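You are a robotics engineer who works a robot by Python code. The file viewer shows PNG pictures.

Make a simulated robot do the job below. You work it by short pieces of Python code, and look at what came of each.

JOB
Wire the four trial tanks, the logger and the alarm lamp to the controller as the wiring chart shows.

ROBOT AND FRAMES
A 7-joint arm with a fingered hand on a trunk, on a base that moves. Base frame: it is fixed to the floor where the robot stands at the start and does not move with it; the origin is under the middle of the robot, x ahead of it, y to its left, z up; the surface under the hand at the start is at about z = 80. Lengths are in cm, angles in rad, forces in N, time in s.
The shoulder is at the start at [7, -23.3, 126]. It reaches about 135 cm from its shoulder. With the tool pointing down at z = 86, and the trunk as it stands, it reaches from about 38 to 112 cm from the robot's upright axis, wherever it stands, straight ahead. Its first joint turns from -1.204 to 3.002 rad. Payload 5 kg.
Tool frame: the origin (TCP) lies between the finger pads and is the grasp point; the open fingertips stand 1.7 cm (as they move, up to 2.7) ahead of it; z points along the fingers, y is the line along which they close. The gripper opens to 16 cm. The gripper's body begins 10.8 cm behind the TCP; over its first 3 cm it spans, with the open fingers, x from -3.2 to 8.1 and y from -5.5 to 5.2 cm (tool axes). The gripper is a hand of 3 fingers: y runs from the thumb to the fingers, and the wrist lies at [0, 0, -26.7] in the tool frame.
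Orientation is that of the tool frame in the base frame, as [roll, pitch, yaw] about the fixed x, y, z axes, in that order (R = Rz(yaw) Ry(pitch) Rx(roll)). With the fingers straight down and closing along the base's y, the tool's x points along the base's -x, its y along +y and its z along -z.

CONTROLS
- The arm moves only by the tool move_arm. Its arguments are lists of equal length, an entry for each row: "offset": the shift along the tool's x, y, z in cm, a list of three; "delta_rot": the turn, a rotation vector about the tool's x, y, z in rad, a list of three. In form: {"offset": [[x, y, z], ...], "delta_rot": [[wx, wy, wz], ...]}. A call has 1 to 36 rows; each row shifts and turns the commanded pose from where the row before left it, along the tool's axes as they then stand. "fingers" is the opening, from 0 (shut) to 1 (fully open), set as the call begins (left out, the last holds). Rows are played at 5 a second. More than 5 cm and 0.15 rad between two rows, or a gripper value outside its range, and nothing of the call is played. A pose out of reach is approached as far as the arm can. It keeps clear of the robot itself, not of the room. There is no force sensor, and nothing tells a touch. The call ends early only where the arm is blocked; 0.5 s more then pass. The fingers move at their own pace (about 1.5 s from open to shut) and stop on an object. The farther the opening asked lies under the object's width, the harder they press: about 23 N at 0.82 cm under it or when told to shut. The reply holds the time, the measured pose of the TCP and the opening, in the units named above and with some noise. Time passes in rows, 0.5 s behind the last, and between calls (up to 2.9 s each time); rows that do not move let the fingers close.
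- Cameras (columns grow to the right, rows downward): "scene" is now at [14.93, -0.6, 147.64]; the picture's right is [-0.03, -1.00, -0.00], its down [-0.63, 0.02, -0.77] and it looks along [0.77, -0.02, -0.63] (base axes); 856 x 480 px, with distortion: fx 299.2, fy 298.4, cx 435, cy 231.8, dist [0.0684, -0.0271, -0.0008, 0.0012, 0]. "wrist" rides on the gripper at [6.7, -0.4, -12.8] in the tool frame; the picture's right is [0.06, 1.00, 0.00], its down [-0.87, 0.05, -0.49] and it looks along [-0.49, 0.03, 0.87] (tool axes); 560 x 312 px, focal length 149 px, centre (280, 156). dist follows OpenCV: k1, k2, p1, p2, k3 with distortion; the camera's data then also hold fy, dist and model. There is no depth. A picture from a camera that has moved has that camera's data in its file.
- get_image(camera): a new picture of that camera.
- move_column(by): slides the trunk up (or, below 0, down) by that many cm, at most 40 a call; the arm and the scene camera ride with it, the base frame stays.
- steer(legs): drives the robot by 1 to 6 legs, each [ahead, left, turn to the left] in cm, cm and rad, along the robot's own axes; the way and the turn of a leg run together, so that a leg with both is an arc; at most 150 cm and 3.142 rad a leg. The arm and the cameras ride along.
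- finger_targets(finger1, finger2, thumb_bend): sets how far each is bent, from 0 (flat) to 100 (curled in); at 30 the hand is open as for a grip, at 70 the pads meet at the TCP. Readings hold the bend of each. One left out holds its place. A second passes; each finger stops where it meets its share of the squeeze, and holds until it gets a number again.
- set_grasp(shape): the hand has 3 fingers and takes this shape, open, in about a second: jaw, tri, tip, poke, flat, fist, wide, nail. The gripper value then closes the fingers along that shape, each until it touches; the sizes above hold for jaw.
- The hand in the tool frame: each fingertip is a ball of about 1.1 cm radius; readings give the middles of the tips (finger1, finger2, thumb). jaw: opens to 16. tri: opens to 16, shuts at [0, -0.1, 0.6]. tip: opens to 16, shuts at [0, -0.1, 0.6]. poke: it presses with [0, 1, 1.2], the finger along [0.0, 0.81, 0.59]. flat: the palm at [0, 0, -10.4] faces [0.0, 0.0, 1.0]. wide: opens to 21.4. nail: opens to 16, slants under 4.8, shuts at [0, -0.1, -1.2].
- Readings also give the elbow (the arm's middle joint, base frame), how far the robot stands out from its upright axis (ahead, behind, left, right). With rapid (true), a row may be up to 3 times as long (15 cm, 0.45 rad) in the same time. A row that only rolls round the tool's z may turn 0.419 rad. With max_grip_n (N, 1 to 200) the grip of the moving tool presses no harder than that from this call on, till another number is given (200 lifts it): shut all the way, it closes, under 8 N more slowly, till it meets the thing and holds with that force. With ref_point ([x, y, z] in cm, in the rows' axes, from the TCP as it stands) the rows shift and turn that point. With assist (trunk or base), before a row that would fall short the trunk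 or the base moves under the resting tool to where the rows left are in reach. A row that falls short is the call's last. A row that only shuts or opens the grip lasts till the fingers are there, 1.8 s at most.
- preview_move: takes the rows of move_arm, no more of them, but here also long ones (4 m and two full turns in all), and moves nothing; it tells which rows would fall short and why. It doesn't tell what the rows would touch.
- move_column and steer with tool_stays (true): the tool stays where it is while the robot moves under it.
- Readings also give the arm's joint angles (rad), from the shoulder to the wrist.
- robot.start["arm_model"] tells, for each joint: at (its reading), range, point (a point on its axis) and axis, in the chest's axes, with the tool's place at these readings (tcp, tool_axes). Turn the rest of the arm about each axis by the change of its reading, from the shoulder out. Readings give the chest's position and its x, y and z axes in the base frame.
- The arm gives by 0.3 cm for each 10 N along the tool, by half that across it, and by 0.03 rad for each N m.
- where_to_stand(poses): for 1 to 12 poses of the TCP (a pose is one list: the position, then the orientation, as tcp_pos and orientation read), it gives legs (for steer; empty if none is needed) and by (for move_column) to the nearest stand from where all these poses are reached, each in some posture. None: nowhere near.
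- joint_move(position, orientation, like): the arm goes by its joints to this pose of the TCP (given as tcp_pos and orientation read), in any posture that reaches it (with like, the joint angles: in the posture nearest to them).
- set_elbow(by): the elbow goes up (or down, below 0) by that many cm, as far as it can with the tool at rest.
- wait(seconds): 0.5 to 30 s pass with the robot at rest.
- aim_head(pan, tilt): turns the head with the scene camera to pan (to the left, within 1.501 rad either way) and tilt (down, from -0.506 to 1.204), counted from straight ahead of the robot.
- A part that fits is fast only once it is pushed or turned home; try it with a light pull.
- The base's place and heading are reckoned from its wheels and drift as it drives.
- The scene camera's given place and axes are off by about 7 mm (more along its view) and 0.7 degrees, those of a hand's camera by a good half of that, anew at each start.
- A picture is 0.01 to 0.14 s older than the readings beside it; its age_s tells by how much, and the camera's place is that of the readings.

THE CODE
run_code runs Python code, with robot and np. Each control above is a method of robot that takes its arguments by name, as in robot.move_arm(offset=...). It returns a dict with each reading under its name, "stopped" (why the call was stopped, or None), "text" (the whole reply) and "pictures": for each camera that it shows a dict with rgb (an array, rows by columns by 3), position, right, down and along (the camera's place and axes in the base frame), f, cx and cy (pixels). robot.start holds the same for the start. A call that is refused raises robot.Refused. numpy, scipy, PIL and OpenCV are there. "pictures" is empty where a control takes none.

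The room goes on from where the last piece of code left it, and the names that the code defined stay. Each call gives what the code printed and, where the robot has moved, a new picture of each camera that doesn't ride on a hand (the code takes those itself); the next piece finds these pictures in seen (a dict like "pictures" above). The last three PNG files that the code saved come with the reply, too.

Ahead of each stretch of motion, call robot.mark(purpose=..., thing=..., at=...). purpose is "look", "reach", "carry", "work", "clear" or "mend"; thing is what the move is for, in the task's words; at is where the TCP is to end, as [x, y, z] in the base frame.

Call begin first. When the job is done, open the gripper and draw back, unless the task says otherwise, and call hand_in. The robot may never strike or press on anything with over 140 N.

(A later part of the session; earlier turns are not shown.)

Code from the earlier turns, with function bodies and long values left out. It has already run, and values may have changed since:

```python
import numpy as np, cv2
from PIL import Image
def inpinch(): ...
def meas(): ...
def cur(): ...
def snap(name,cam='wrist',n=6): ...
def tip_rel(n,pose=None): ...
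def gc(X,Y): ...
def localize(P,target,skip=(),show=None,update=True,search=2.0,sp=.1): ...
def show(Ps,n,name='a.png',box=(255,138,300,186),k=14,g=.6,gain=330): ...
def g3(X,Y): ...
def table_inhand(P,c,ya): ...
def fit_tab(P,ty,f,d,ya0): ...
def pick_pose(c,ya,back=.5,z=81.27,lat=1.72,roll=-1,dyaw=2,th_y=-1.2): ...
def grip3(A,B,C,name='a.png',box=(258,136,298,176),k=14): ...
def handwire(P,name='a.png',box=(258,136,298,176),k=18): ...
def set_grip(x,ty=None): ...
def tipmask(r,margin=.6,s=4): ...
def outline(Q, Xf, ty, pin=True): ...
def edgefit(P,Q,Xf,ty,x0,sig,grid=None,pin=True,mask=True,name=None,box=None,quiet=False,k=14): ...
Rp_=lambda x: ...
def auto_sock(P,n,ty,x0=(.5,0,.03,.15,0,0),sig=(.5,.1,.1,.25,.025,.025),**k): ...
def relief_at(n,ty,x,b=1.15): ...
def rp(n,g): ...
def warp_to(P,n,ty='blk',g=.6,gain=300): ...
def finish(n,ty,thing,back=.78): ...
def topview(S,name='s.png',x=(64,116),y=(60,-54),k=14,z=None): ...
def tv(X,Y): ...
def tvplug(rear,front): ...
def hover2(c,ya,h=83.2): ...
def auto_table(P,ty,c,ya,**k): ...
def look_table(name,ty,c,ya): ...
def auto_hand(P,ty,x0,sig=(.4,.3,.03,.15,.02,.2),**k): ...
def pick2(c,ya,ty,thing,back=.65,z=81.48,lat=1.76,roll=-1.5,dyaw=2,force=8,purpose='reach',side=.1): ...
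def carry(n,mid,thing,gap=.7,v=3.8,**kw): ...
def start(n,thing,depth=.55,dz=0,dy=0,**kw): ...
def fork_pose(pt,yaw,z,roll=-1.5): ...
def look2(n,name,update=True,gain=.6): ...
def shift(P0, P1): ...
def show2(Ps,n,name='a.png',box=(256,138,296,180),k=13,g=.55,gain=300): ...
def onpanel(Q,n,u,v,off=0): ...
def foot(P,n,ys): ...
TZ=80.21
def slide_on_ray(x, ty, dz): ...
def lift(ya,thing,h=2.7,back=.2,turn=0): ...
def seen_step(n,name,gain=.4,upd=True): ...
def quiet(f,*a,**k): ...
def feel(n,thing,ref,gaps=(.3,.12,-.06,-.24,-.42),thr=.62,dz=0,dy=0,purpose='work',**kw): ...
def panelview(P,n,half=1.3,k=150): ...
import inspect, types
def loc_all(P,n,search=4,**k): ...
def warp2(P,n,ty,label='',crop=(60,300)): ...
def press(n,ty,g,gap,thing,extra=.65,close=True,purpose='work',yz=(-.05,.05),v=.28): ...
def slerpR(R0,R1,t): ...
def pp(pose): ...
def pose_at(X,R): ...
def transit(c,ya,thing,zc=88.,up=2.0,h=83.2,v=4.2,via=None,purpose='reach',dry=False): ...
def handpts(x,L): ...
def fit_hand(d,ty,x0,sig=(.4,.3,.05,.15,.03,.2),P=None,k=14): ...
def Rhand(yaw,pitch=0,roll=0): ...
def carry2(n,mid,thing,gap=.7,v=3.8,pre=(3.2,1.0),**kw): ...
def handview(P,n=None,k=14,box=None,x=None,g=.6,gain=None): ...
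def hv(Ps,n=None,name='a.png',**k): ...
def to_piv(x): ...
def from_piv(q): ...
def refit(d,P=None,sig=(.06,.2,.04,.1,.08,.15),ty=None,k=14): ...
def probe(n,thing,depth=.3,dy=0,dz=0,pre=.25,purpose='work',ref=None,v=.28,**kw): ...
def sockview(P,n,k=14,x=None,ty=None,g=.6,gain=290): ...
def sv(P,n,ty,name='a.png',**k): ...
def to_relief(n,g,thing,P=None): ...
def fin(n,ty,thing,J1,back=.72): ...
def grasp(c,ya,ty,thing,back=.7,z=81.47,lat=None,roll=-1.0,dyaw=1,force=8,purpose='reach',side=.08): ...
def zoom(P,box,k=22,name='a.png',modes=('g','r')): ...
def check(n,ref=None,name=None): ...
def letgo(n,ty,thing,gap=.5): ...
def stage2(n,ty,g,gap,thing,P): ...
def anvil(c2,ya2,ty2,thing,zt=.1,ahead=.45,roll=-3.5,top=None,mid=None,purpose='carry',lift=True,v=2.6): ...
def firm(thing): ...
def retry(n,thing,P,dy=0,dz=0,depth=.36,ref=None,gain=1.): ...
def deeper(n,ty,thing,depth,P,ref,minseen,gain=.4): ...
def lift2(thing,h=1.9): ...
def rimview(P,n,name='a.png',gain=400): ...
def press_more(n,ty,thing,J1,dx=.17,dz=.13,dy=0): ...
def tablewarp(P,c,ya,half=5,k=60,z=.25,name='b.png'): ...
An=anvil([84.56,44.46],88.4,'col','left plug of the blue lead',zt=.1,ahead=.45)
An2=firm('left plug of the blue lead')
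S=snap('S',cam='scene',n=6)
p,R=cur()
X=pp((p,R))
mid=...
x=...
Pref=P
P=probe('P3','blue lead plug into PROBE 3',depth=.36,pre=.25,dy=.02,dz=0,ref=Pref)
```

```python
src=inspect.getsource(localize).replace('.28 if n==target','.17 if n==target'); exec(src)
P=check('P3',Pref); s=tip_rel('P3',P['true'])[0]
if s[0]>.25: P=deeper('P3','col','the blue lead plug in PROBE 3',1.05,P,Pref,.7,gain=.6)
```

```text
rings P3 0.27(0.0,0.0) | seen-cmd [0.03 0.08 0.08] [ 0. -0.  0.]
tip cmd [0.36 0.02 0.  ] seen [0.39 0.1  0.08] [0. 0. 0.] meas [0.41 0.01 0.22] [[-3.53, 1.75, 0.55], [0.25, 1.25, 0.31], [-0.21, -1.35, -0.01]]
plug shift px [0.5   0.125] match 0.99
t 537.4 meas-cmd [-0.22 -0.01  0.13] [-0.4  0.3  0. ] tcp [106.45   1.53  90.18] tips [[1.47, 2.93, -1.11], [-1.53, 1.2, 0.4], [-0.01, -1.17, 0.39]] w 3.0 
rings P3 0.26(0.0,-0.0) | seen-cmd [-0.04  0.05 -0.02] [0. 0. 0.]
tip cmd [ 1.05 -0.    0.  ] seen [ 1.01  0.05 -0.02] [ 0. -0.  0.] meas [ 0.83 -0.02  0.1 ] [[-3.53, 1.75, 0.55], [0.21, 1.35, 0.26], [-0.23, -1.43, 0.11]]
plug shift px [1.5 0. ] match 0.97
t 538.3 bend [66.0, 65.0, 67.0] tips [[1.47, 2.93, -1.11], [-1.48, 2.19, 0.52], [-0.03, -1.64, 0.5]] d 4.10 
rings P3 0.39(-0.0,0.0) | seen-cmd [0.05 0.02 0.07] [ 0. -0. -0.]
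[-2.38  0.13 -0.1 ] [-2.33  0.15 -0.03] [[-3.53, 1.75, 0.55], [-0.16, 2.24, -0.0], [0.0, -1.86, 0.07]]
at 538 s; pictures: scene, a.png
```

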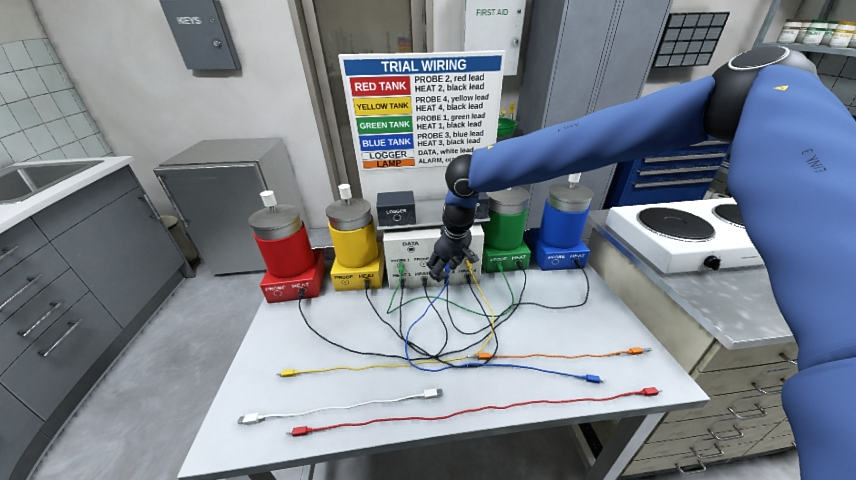

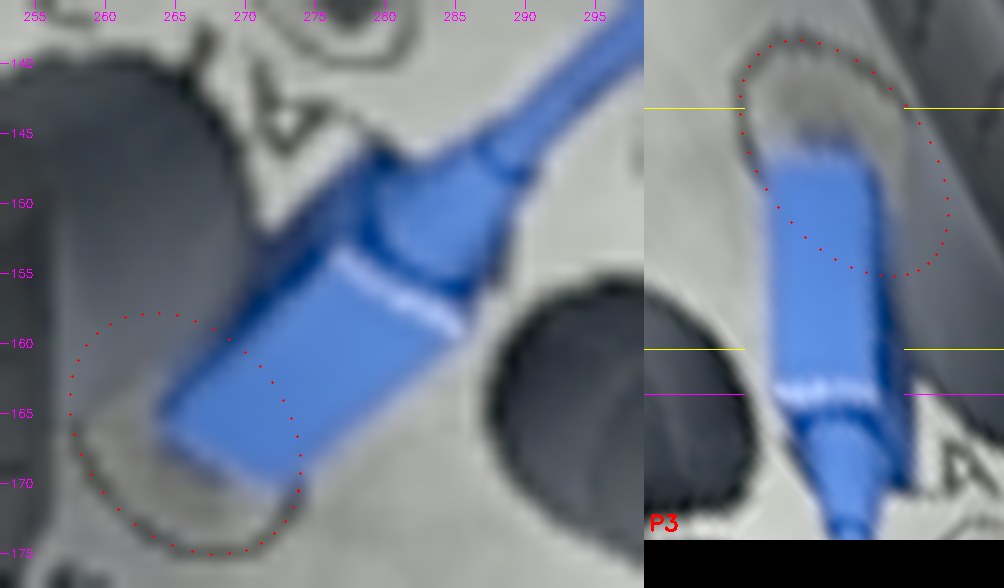

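```python
J1=stage2('P3','col',[-4.35,-.06,-.02],.52,'the blue lead plug in PROBE 3',P)
```

```text
t 539.5 meas-cmd [-0.01 -0.22  0.05] [ 0.  -0.  -0.4] tcp [104.49   1.6   90.11] tips [[1.47, 2.93, -1.11], [-1.54, 1.99, 0.63], [-0.02, -1.62, 0.49]] w 3.5 
rings P2 1.00(-0.0,-0.0) P3 0.37(0.1,0.1) H4 0.65(-0.0,-0.0) GP 0.70(0.1,-0.2) GH 0.72(-0.2,-0.9) | seen-cmd [-0.01 -0.18 -0.02] [-0.2  0.  -0.2]
[-4.35 -0.03 -0.23] [[-3.53, 1.75, 0.55], [-0.0, 2.08, -0.06], [-0.02, -1.84, 0.08]]
t 540.7 bend [66.0, 71.0, 70.0] tips [[1.47, 2.93, -1.11], [-1.44, 0.87, 0.48], [-0.01, -1.12, 0.48]] d 2.45 
rings P2 1.00(-0.0,-0.0) P3 0.32(0.1,0.2) H4 0.64(0.0,-0.0) GP 0.72(0.1,0.0) GH 0.72(-0.4,-0.8) | seen-cmd [-0.06  0.01  0.  ] [-0.1  0.  -0.1]
t 542.2 meas-cmd [-0.45  0.08  0.07] [-0.1  0.3  0. ] tcp [105.71   1.55  90.18] tips [[1.47, 2.93, -1.11], [-1.6, 0.83, 0.37], [0.05, -0.89, 0.32]] w 2.81 
rings P3 0.23(0.0,-0.0) P4 0.69(-0.0,0.1) H4 0.64(0.0,-0.0) GP 0.66(0.3,0.1) GH 0.72(-0.2,-0.4) | seen-cmd [-0.49  0.09  0.03] [-0.  0. -0.]
[[-3.53, 1.75, 0.55], [0.4, 1.03, 0.35], [-0.41, -1.2, 0.12]] [-3.13  0.09 -0.15] [-3.62  0.15 -0.12]
at 542 s; pictures: scene, b.png
```

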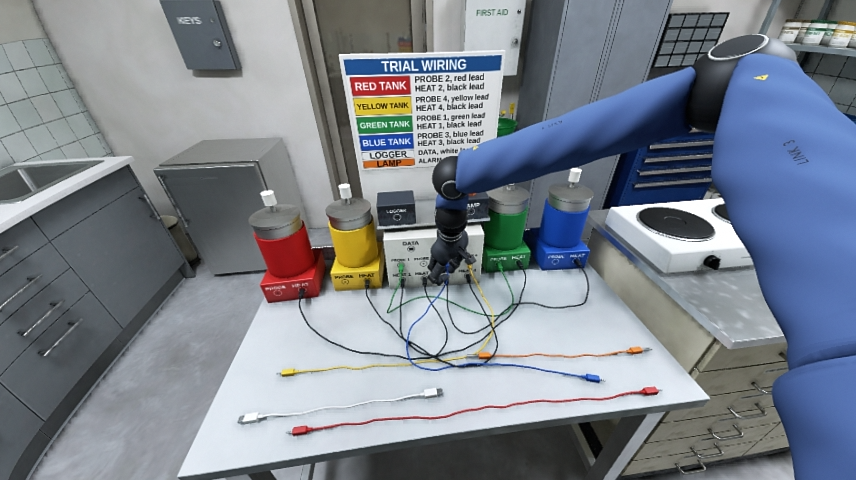

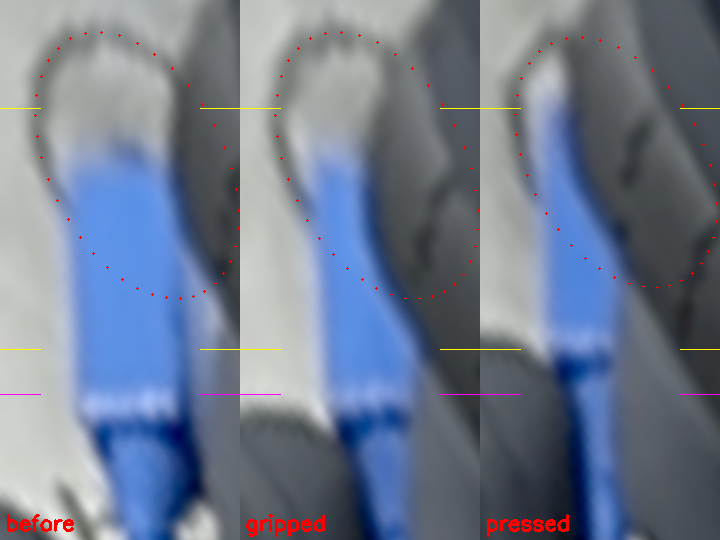

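```python
J3=fin('P3','col','blue lead plug in PROBE 3',J1,back=.78)
```

```text
t 543.3 meas-cmd [0.01 0.17 0.17] [ 0.1  0.  -0.2] tcp [104.93   1.59  90.18] tips [[1.47, 2.93, -1.11], [-1.54, 0.74, 0.48], [-0.01, -1.28, 0.48]] w 3.18 
rings P2 0.73(-0.1,0.0) P3 0.28(0.2,0.0) | seen-cmd [0.06 0.14 0.05] [ 0.1 -0.   0. ]
t 544.2 bend [66.0, 65.0, 69.0] tips [[1.47, 2.93, -1.11], [-1.55, 2.1, 0.6], [-0.02, -1.48, 0.53]] d 3.89 
rings P2 1.00(0.0,-0.0) P3 0.29(-0.1,0.2) | seen-cmd [0.06 0.02 0.07] [-0. -0.  0.]
at 544 s; pictures: scene, b.png, s.png
```

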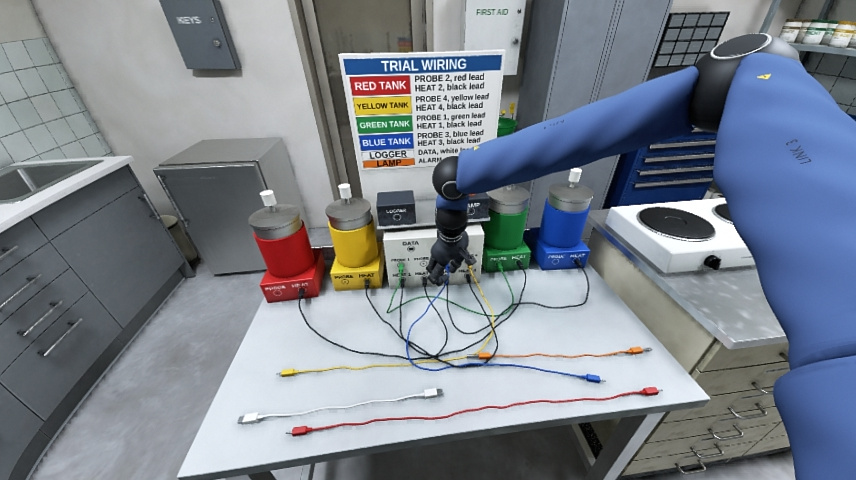

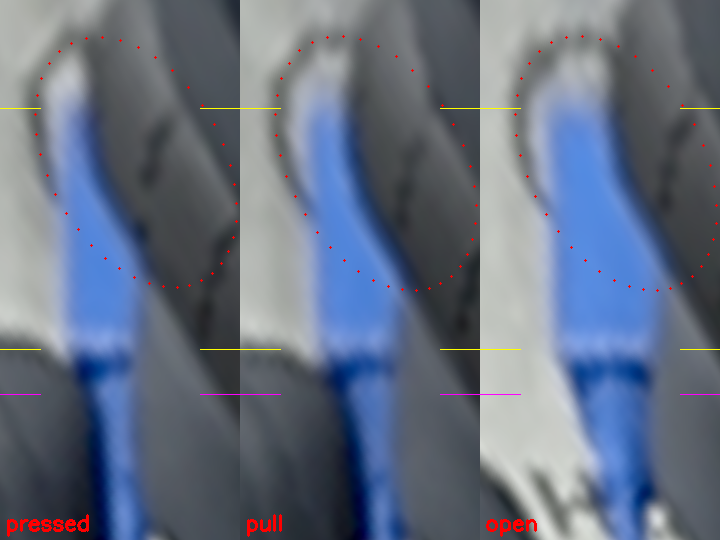

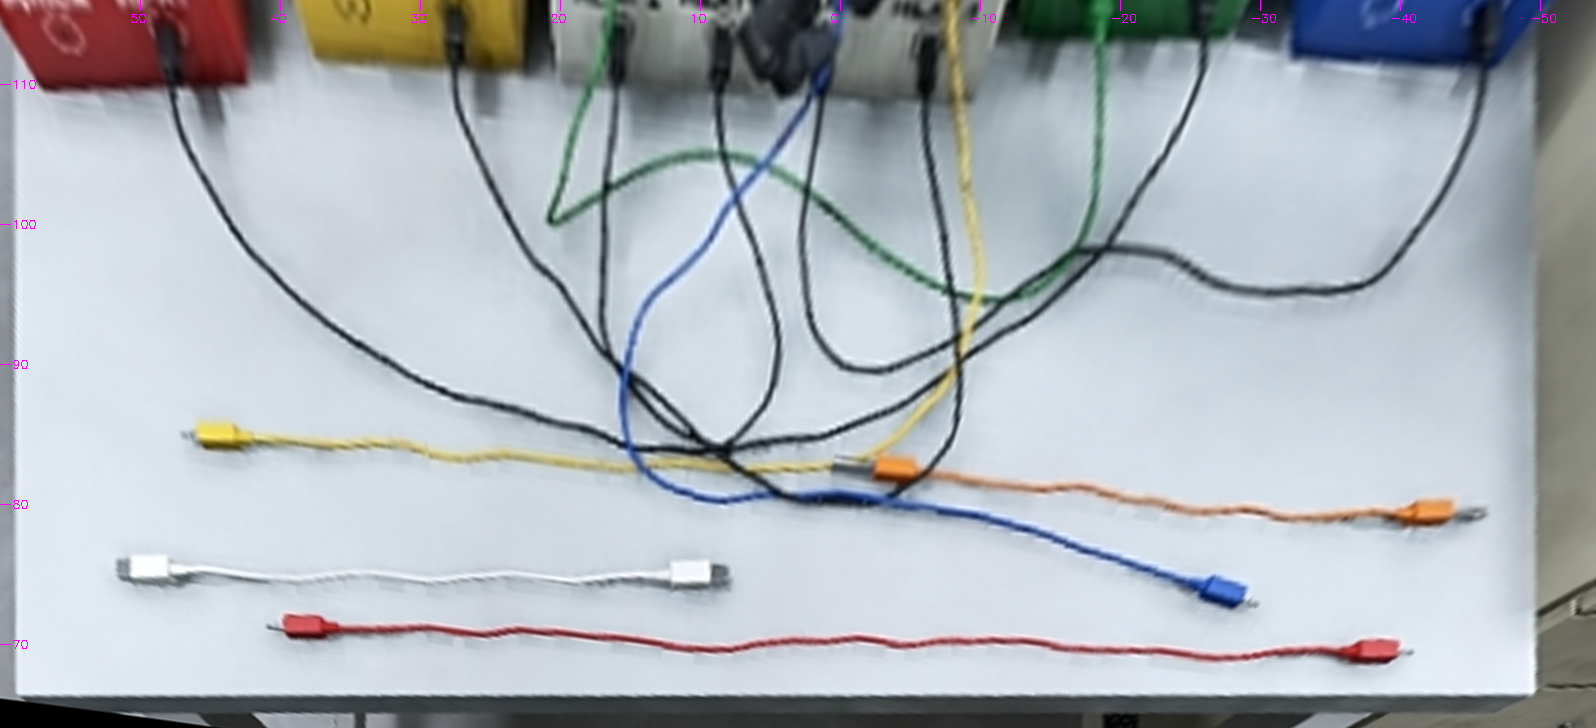

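```python
c=np.array([73.72,-27.25,TZ+.56]); ya=-108
if transit(c,ya,'right plug of the blue lead',via=[([97,-1,94.5],.1),([86,-12,93],.5),([76.5,-23.5,87.5],.9)],v=4.5):
    P,c,ya=look_table('Bh','col',c,ya); print(inpinch().tolist()); tablewarp(P,c,ya)
    c2,ya2=auto_table(P,'col',[69.5,-38.3],-90); Image.fromarray(P['fitim']).save('c.png')
```

```text
19 rows
t 548.4 meas-cmd [-0.05  0.01 -0.01] [-0.1 -0.2 -0. ] tcp [ 73.24 -25.73  83.43] tips [[1.47, 2.93, -1.11], [-1.55, 2.1, 0.6], [-0.02, -1.48, 0.53]] w 3.31 
edges 68/78 rms 0.27 plug [ 73.69 -27.23] yaw -107.4 sd [0.015 0.032 0.01 ]
[[-3.53, 1.75, 0.55], [-0.04, 2.18, -0.04], [-0.06, -1.71, 0.02]]
edges 63/63 rms 0.14 plug [ 69.51 -38.  ] yaw -89.9 sd [0.014 0.07  0.016]
at 548 s; pictures: scene, a.png, b.png, c.png
```

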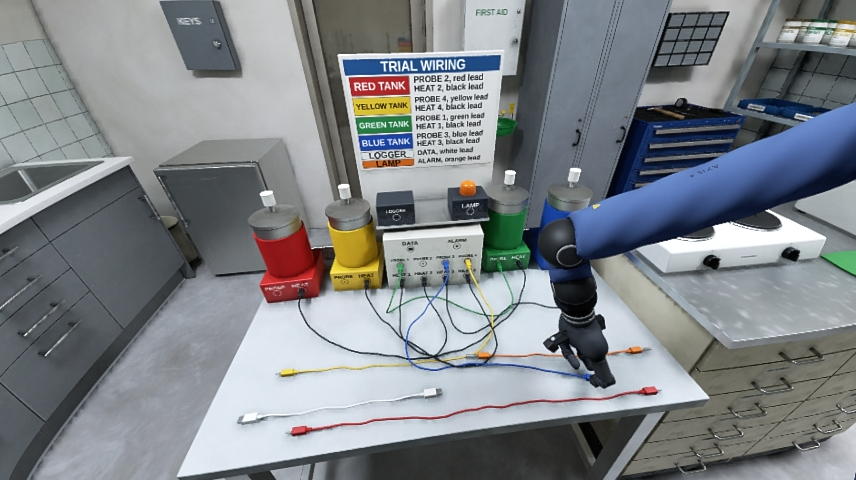

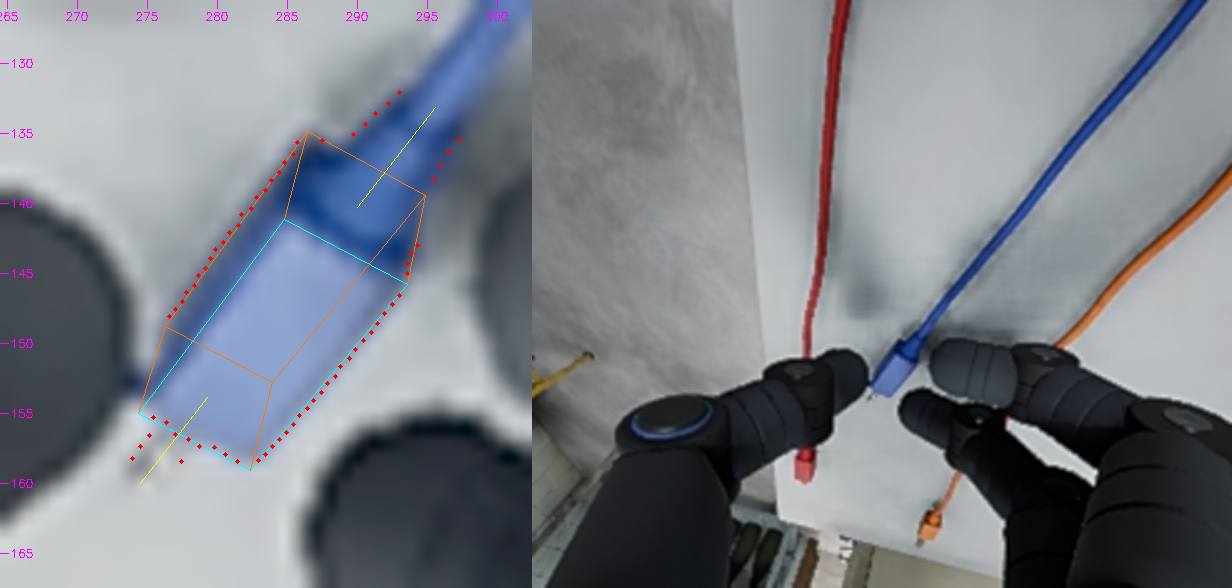

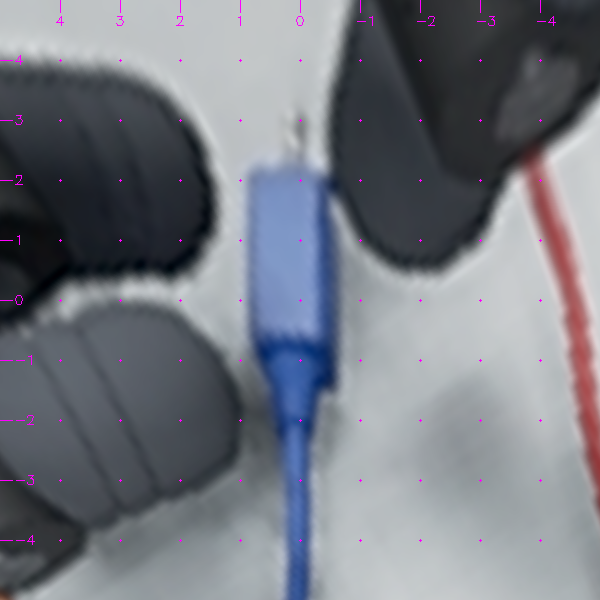

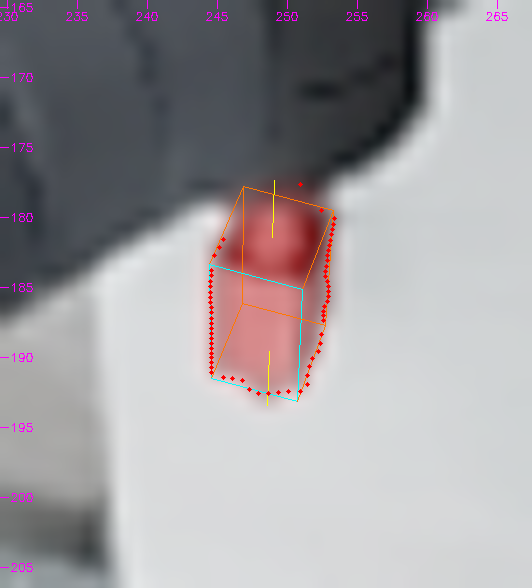

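```python
A,B,x=grasp(c,ya,'col','right plug of the blue lead',back=.64,z=81.48,roll=-1,lat=1.74)
```

```text
t 549.4 meas-cmd [-0.06 -0.03  0.16] [-0.1  0.1 -0. ] tcp [ 73.63 -25.83  81.76] tips [[1.47, 2.93, -1.11], [-1.55, 2.1, 0.6], [-0.02, -1.48, 0.53]] w 3.31 
tips z [82.098 81.505 81.642]
t 550.6 bend [66.0, 70.0, 68.0] tips [[1.47, 2.93, -1.11], [-1.55, 1.15, 0.31], [-0.01, -1.57, 0.46]] d 3.13 
hand z [81.76 81.85 81.85] plug z in pinch -0.72 [[-3.53, 1.75, 0.55], [0.22, 1.31, 0.35], [-0.06, -1.8, 0.09]]
edges 42/79 rms 0.28 in hand [ 0.74 -0.16 -0.72] [-3.7  0.  10.5] sd [0.05 0.02 0.03] [0.8 1.  2.5]
tip in pinch [ 3.48 -0.33 -0.72]
at 551 s; pictures: scene, a.png
```

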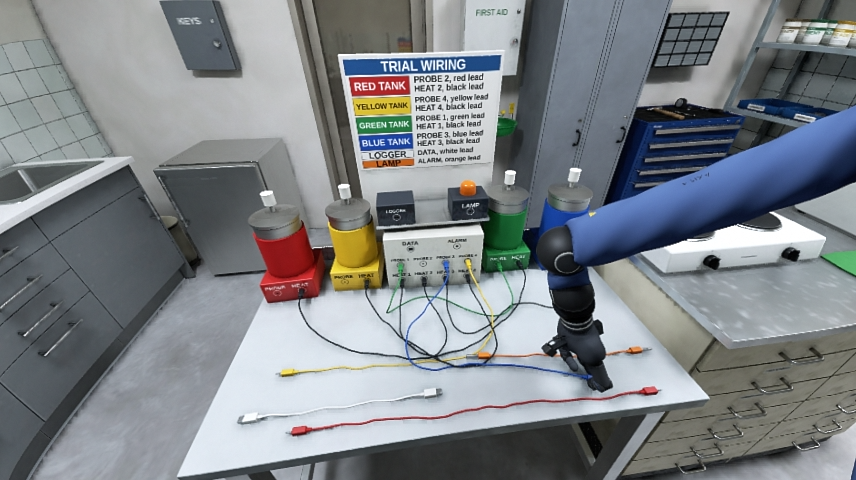

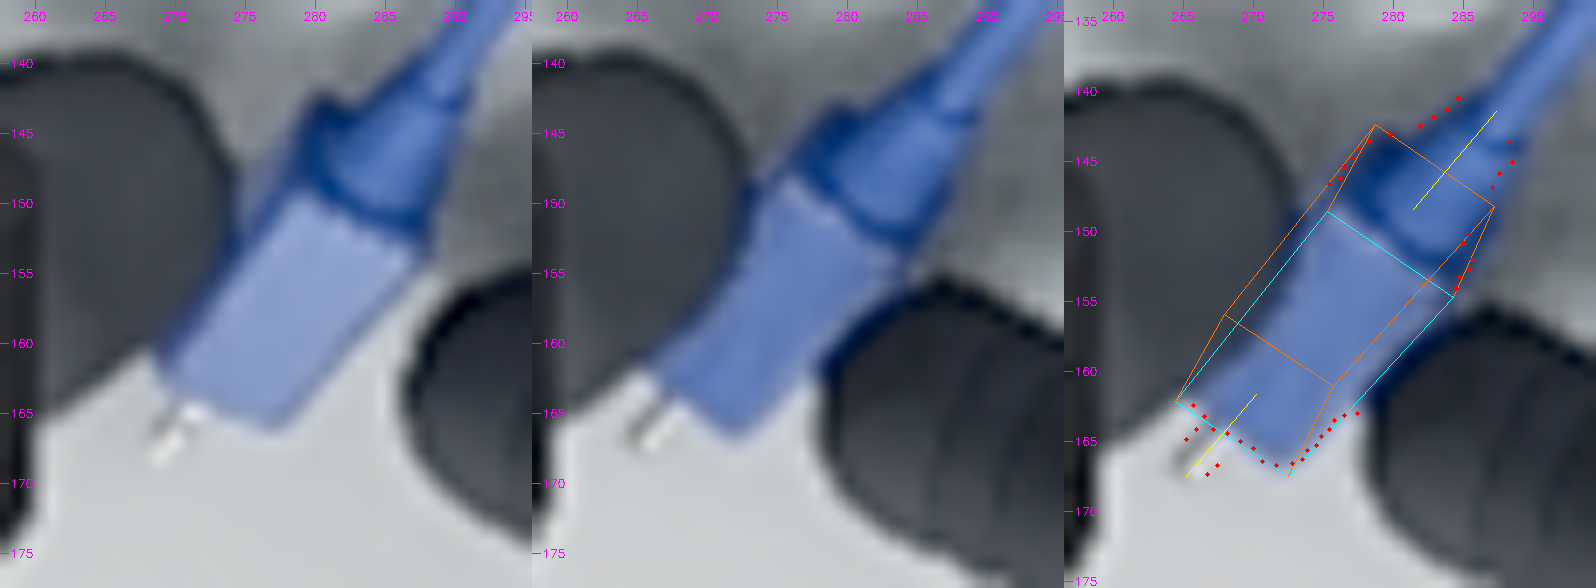

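```python
An=anvil([69.5,-38.1],-93,'col','right plug of the blue lead',zt=.1,ahead=.25,v=2.0); hv([An],box=(254,138,300,184),gain=280)
```

```text
t 553.9 meas-cmd [-0.   -0.05  0.24] [-0.3  0.2 -0.1] tcp [ 69.33 -36.81  82.08] tips [[1.47, 2.93, -1.11], [-1.55, 1.15, 0.31], [0.07, -1.41, 0.67]] w 3.34 
plug z in pinch -0.04 [[-3.53, 1.75, 0.55], [0.22, 1.31, 0.35], [-0.12, -1.68, -0.15]] lag 0.19
tip in pinch [ 3.48 -0.33 -0.04]
at 554 s; pictures: scene, a.png
```

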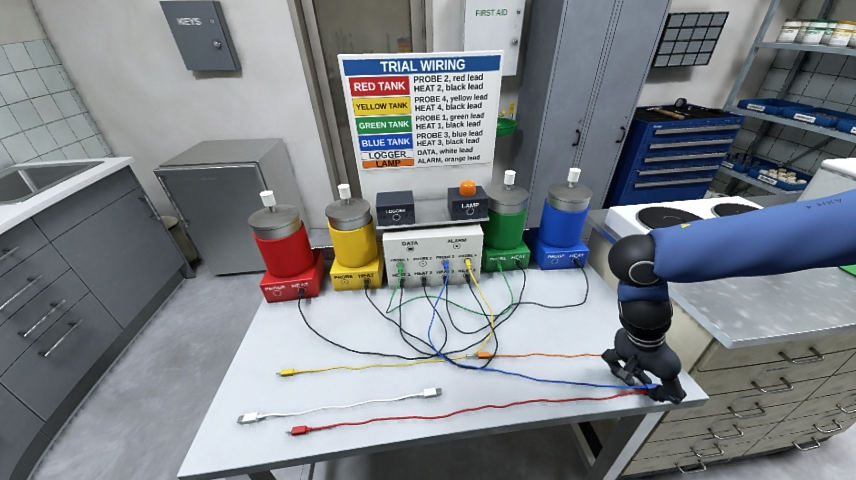

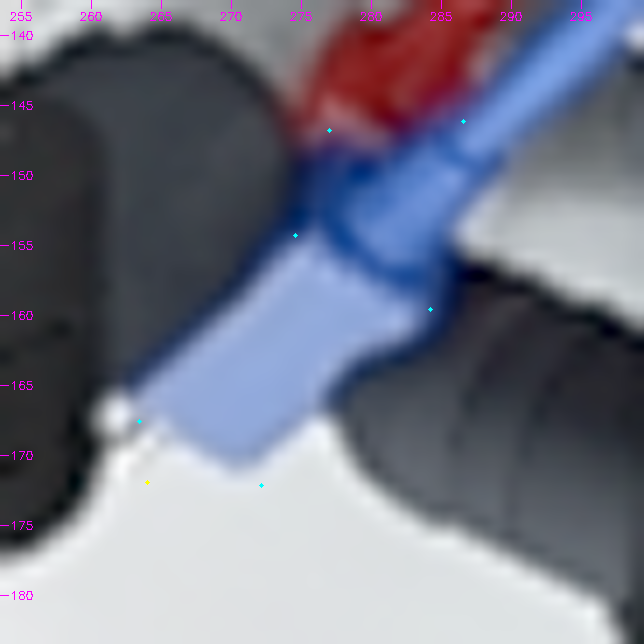

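```python
An2=firm('right plug of the blue lead'); hv([An,An2],box=(254,140,296,180),gain=280,g=.7,k=16)
print('pinch z',[round(pp(meas())[2]-.05,2) for _ in range(2)],pp(cur())[2].round(2))
S=snap('S',cam='scene',n=6); topview(S)
```

```text
t 556.1 bend [66.0, 72.0, 68.0] tips [[1.47, 2.93, -1.11], [-1.47, 0.75, 0.4], [0.0, -1.6, 0.52]] d 2.77 
[[-3.53, 1.75, 0.55], [0.33, 0.91, 0.29], [-0.03, -1.83, 0.04]]
pinch z [np.float64(81.85), np.float64(81.85)] 81.77
at 556 s; pictures: scene, a.png, s.png
```

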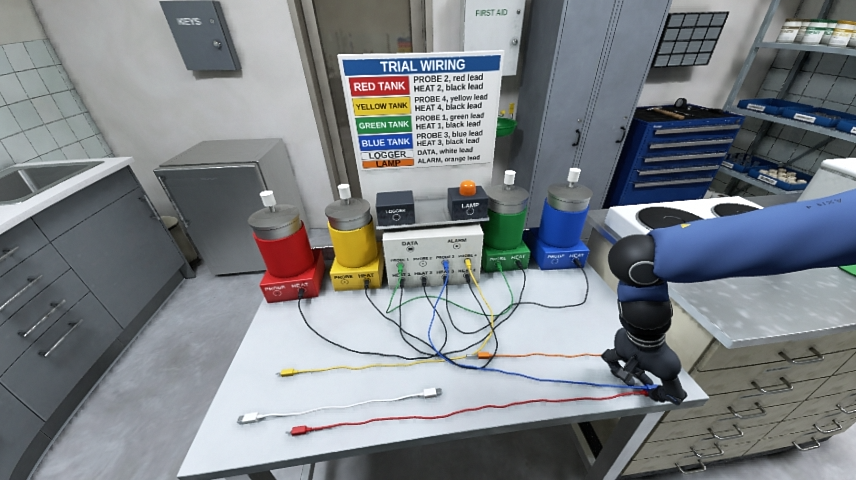

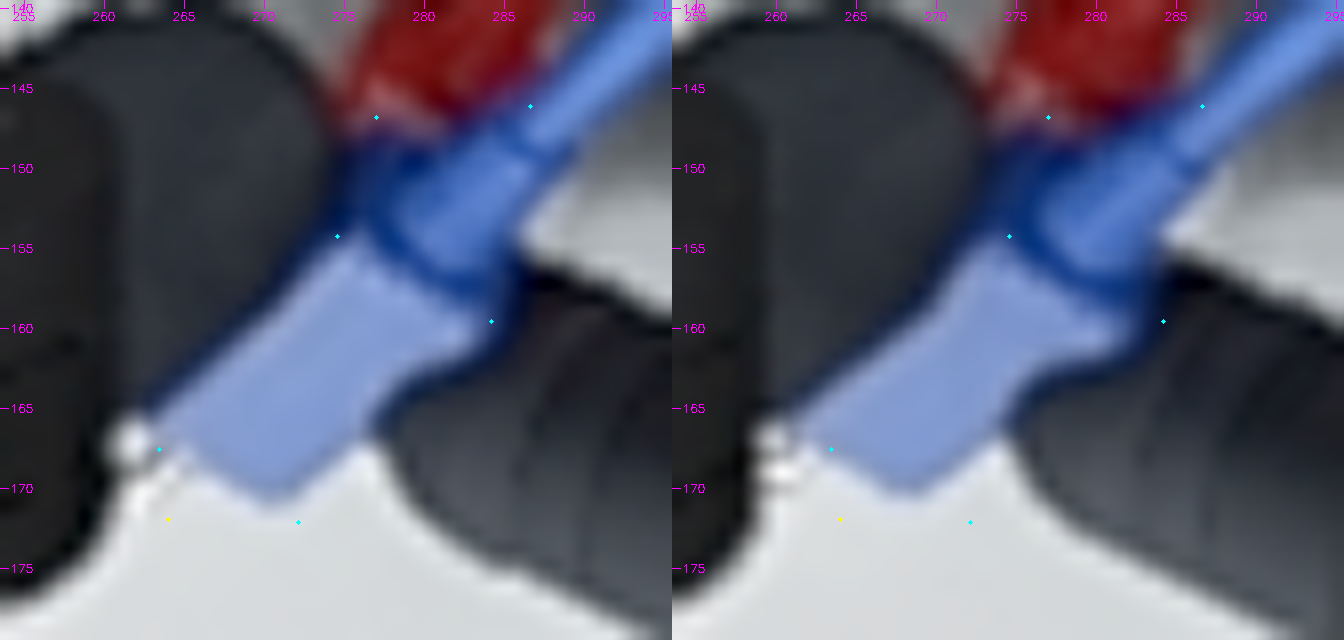

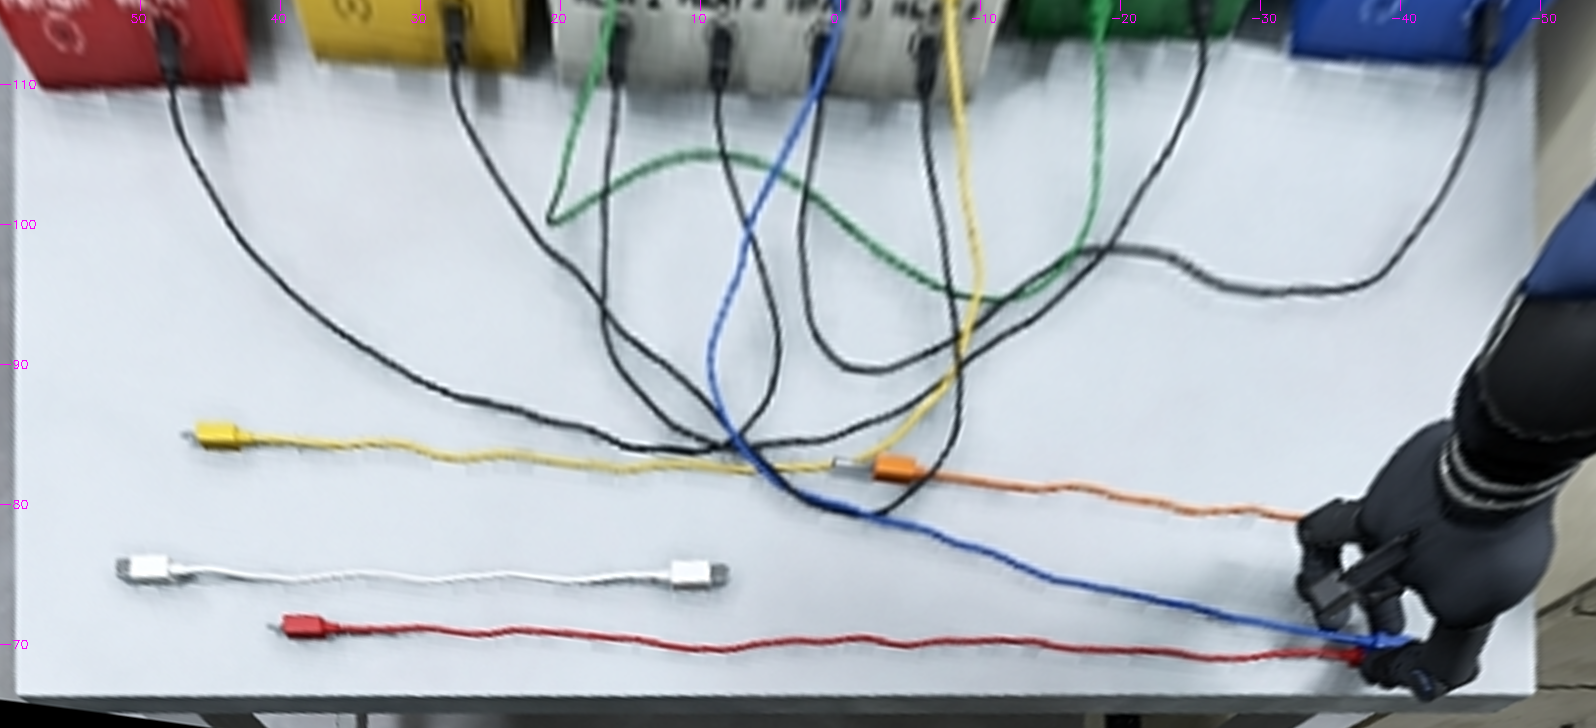

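```python
x=fit_hand({(-1,-1,1):(273.2,154.3),(-1,1,1):(282.7,160.3),(1,1,1):(268.2,170.8),(1,-1,1):(260.3,165.7),'r':(286.2,147.8)},'col',[.7,-.4,.03,-.15,0,.1],sig=(.3,.3,.04,.2,.015,.2),P=An2); set_grip(x)
p,R=cur(); X=pp((p,R))
mid=[pose_at(X+[0,.3,2.4],R)+(1.5,),pose_at([74,-36,92],Rhand(-80)),pose_at([88,-34.5,99.5],Rhand(-48)),pose_at([99.5,-35.5,91.5],Rhand(-12))]
P=carry2('BP',mid,'blue lead plug to the blue tank PROBE',pre=(3.0,1.0),v=4.3); P=snap('BPb',n=16); localize(P,'BP',update=False); hv([An2,P],'BP',box=(252,143,294,179),gain=300,g=.7,k=20); print(inpinch().tolist())
```

```text
in hand [ 0.76 -0.44  0.01] [-10.6  -1.1   3.5] sd [0.05 0.03 0.04] [0.8 0.7 2.7] res [ 0.3 -0.  -0.3  0.   0.   0.4 -0.3  0.3  0.2 -0.4]
tip in pinch [ 3.46 -0.94 -0.04]
19 rows
t 560.8 meas-cmd [-0.12 -0.18  0.11] [-0.2  0.1  0. ] tcp [106.87 -36.3   84.44] tips [[1.47, 2.93, -1.11], [-1.6, 0.91, 0.39], [0.03, -1.35, 0.46]] w 3.29 
rings BP 0.39(0.1,0.0) | seen-cmd [-0.07  0.23  0.02] [ 0.  -0.   0.1]
tip [-0.89  0.06  0.12] [ 0.1 -0.1 -0.1]
rings BP 0.39(0.0,0.0) | seen-cmd [-0.    0.01 -0.  ] [0. 0. 0.]
[[-3.53, 1.75, 0.55], [0.38, 1.11, 0.32], [-0.17, -1.61, 0.05]]
at 561 s; pictures: scene, a.png
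```

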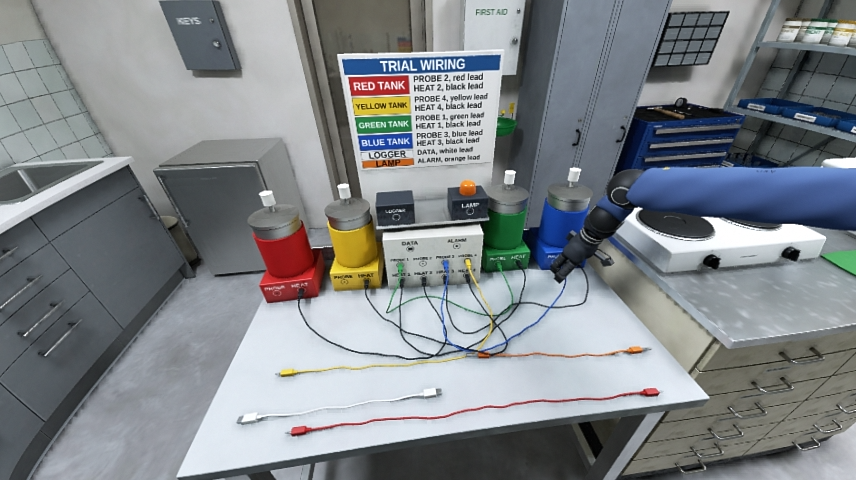

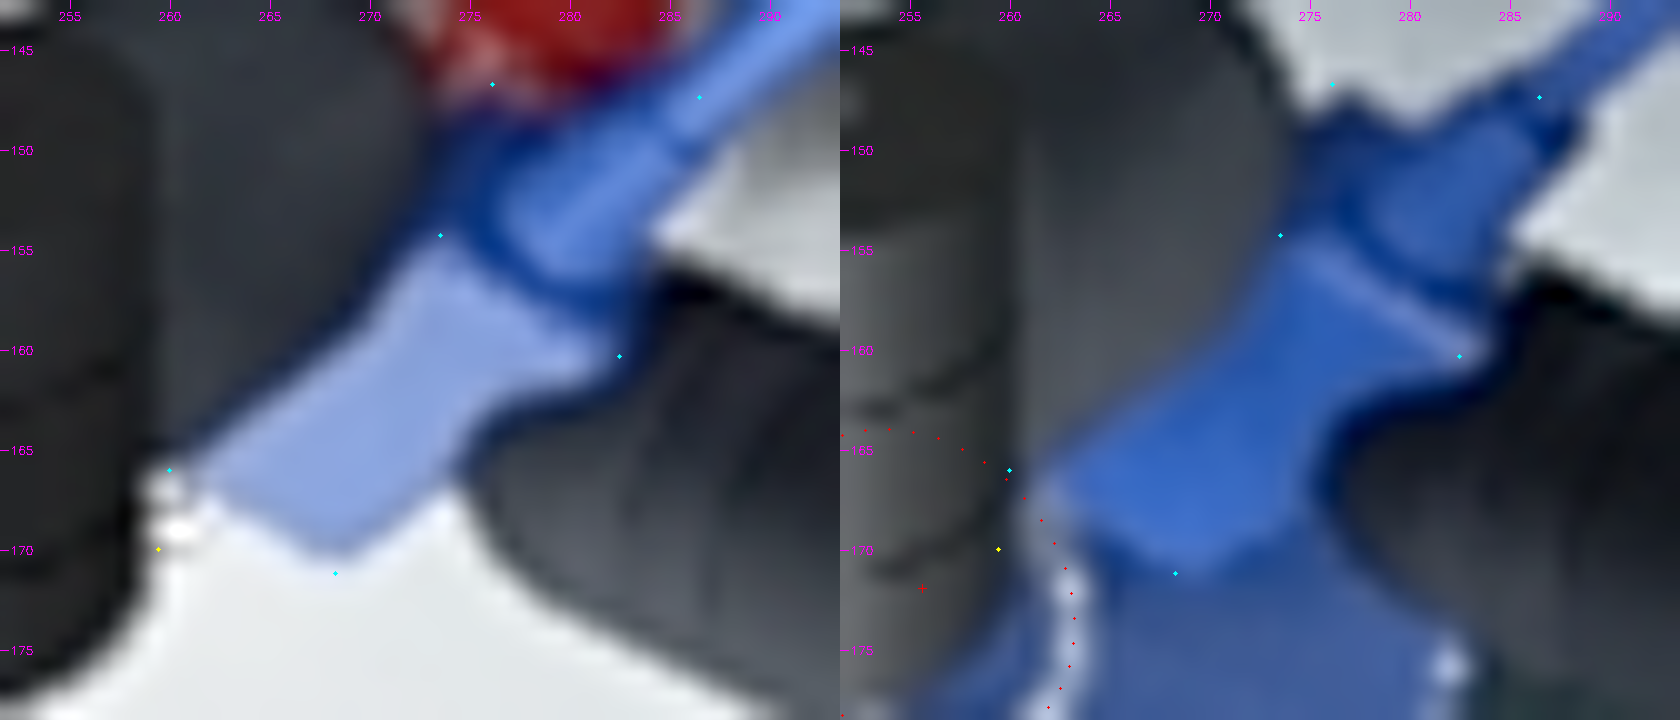

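```python
loc_all(P,'BP',search=2,update=True)
x=refit({(-1,-1,1):(274.3,154.5),(-1,1,1):(283.9,160.4),(1,1,1):(269.1,171.2),(1,-1,1):(261.3,166),(-1,-1,-1):(276.7,147),'r':(287.2,147.6)},P,sig=(.06,.25,.04,.1,.06,.15)); set_grip(x); print(tip_rel('BP'))
Pref=P; P=probe('BP','blue lead plug into the blue tank PROBE',depth=.36,pre=.25,dy=.02,dz=0,ref=Pref); loc_all(P,'BP',update=False,sp=.2); print(tip_rel('BP',P['true'])); hv([Pref,P],'BP',box=(250,143,290,183),gain=330,g=.7,k=16)
```

```text
rings BP 0.39(0.0,0.0) | seen-cmd [-0.    0.01 -0.  ] [0. 0. 0.]
in hand [ 0.73 -0.34 -0.01] [-10.2  -1.7   2.3] piv change [-0.02  0.09 -0.01] sd [0.04 0.03 0.03] [0.8 0.9 2. ] res [ 0.1  0.1 -0.4  0.   0.3 -0.  -0.3  0.2  0.2 -0.1  0.1 -0. ]
tip in pinch [ 3.44 -0.82 -0.09]
(array([-0.94,  0.19,  0.07]), array([ 0.5, -0.6, -0.1]))
t 562.1 meas-cmd [ 0.12 -0.16  0.03] [-0.3  0.2  0. ] tcp [108.07 -36.26  84.35] tips [[1.47, 2.93, -1.11], [-1.6, 0.91, 0.39], [-0.03, -1.31, 0.53]] w 3.2 
rings BP 0.32(0.0,0.0) | seen-cmd [-0.01  0.05  0.  ] [0. 0. 0.]
tip cmd [0.36 0.02 0.  ] seen [0.34 0.07 0.  ] [ 0. -0.  0.] meas [ 0.48 -0.14  0.01] [[-3.53, 1.75, 0.55], [0.38, 1.11, 0.32], [-0.11, -1.55, 0.0]]
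plug shift px [0.375 0.   ] match 0.97
rings BP 0.32(0.1,-0.1) BH 0.67(-0.1,0.1) | seen-cmd [-0.14 -0.    0.12] [-0.1 -0.   0. ]
(array([0.22, 0.01, 0.12]), array([ 0. ,  0. , -0.1]))
at 562 s; pictures: scene, a.png
```

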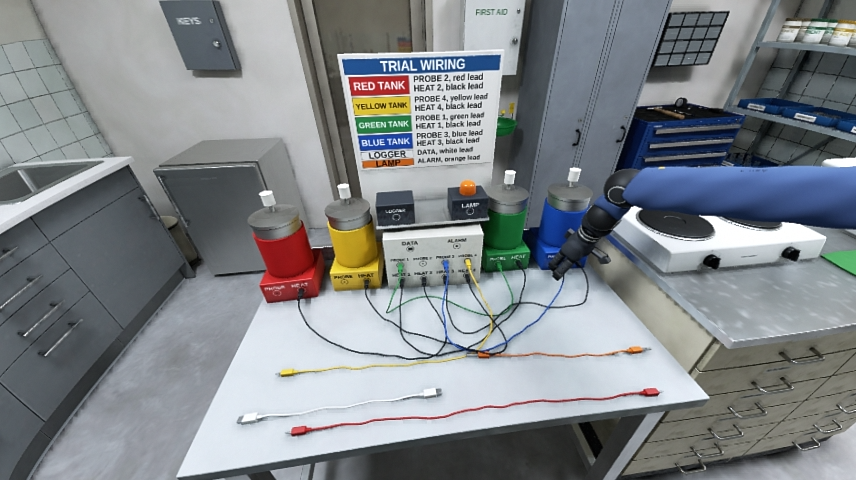

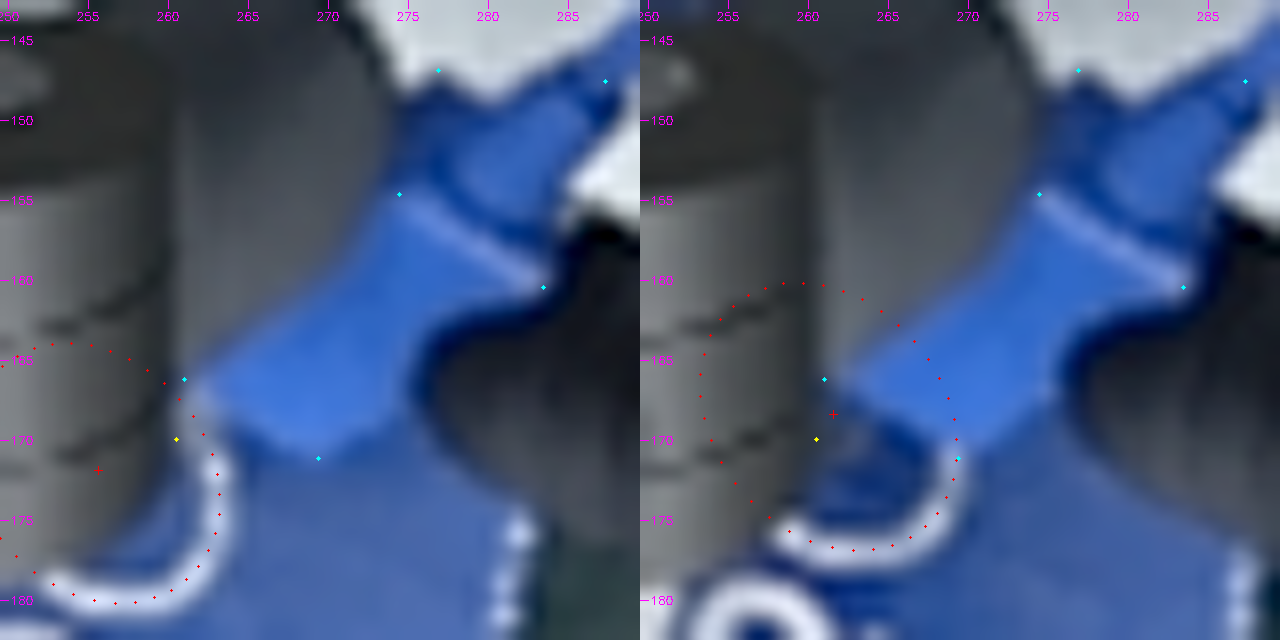

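```python
P=check('BP',Pref); rimview(P,'BP',gain=430)
```

```text
rings BP 0.32(0.0,0.0) | seen-cmd [-0.01  0.05  0.  ] [0. 0. 0.]
tip cmd [0.36 0.02 0.  ] seen [0.34 0.07 0.  ] [ 0. -0.  0.] meas [ 0.48 -0.14  0.01] [[-3.53, 1.75, 0.55], [0.38, 1.11, 0.32], [-0.11, -1.55, 0.0]]
plug shift px [0.375 0.   ] match 0.97
at 562 s; pictures: a.png
```

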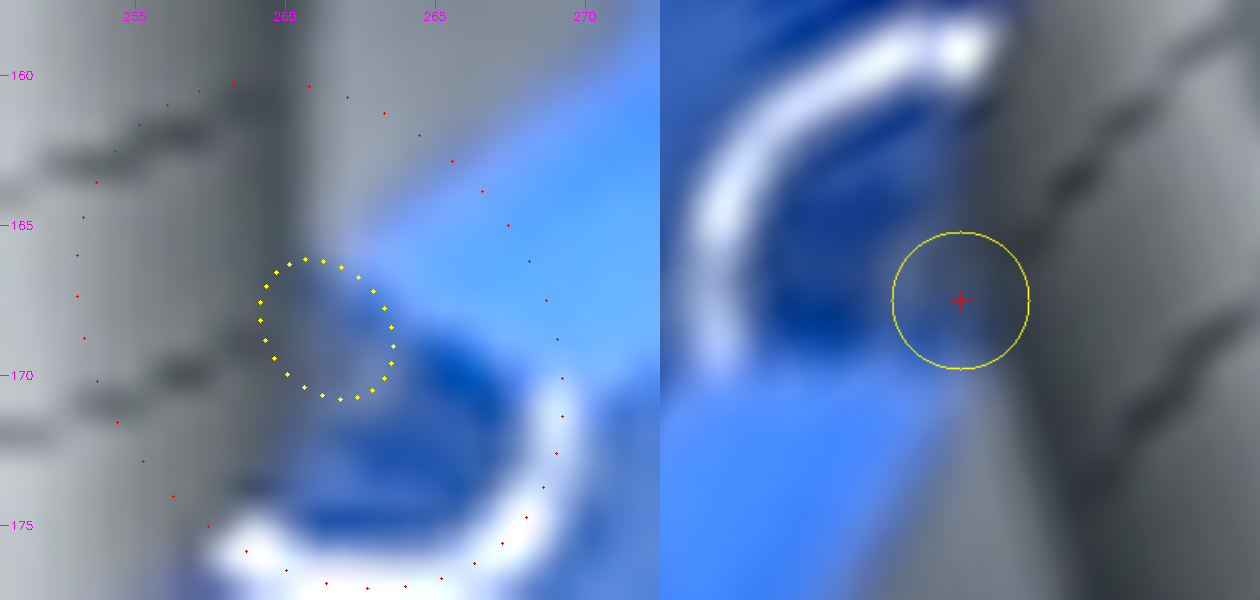

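```python
P=deeper('BP','col','the blue lead plug in the blue tank PROBE',1.05,P,Pref,.7,gain=.5)
```

```text
t 563.1 meas-cmd [ 0.05 -0.18 -0.02] [-0.3  0.2  0. ] tcp [108.76 -36.31  84.35] tips [[1.47, 2.93, -1.11], [-1.53, 1.01, 0.39], [0.0, -1.35, 0.4]] w 3.18 
rings BP 0.31(0.0,-0.0) | seen-cmd [-0.08  0.02 -0.1 ] [-0.  0.  0.]
tip cmd [1.05 0.   0.  ] seen [ 0.97  0.01 -0.1 ] [ 0. -0. -0.] meas [ 1.11 -0.18 -0.03] [[-3.53, 1.75, 0.55], [0.28, 1.17, 0.29], [-0.17, -1.6, 0.12]]
plug shift px [ 1.    -0.125] match 0.93
t 564.3 bend [66.0, 65.0, 68.0] tips [[1.47, 2.93, -1.11], [-1.56, 2.09, 0.61], [-0.01, -1.74, 0.53]] d 4.13 
rings BP 0.38(0.0,-0.0) | seen-cmd [-0.01  0.01 -0.01] [0. 0. 0.]
[-2.48  0.2  -0.02] [-2.49  0.21 -0.03] [[-3.53, 1.75, 0.55], [-0.03, 2.18, -0.05], [0.03, -1.96, 0.05]]
at 564 s; pictures: scene, a.png
```

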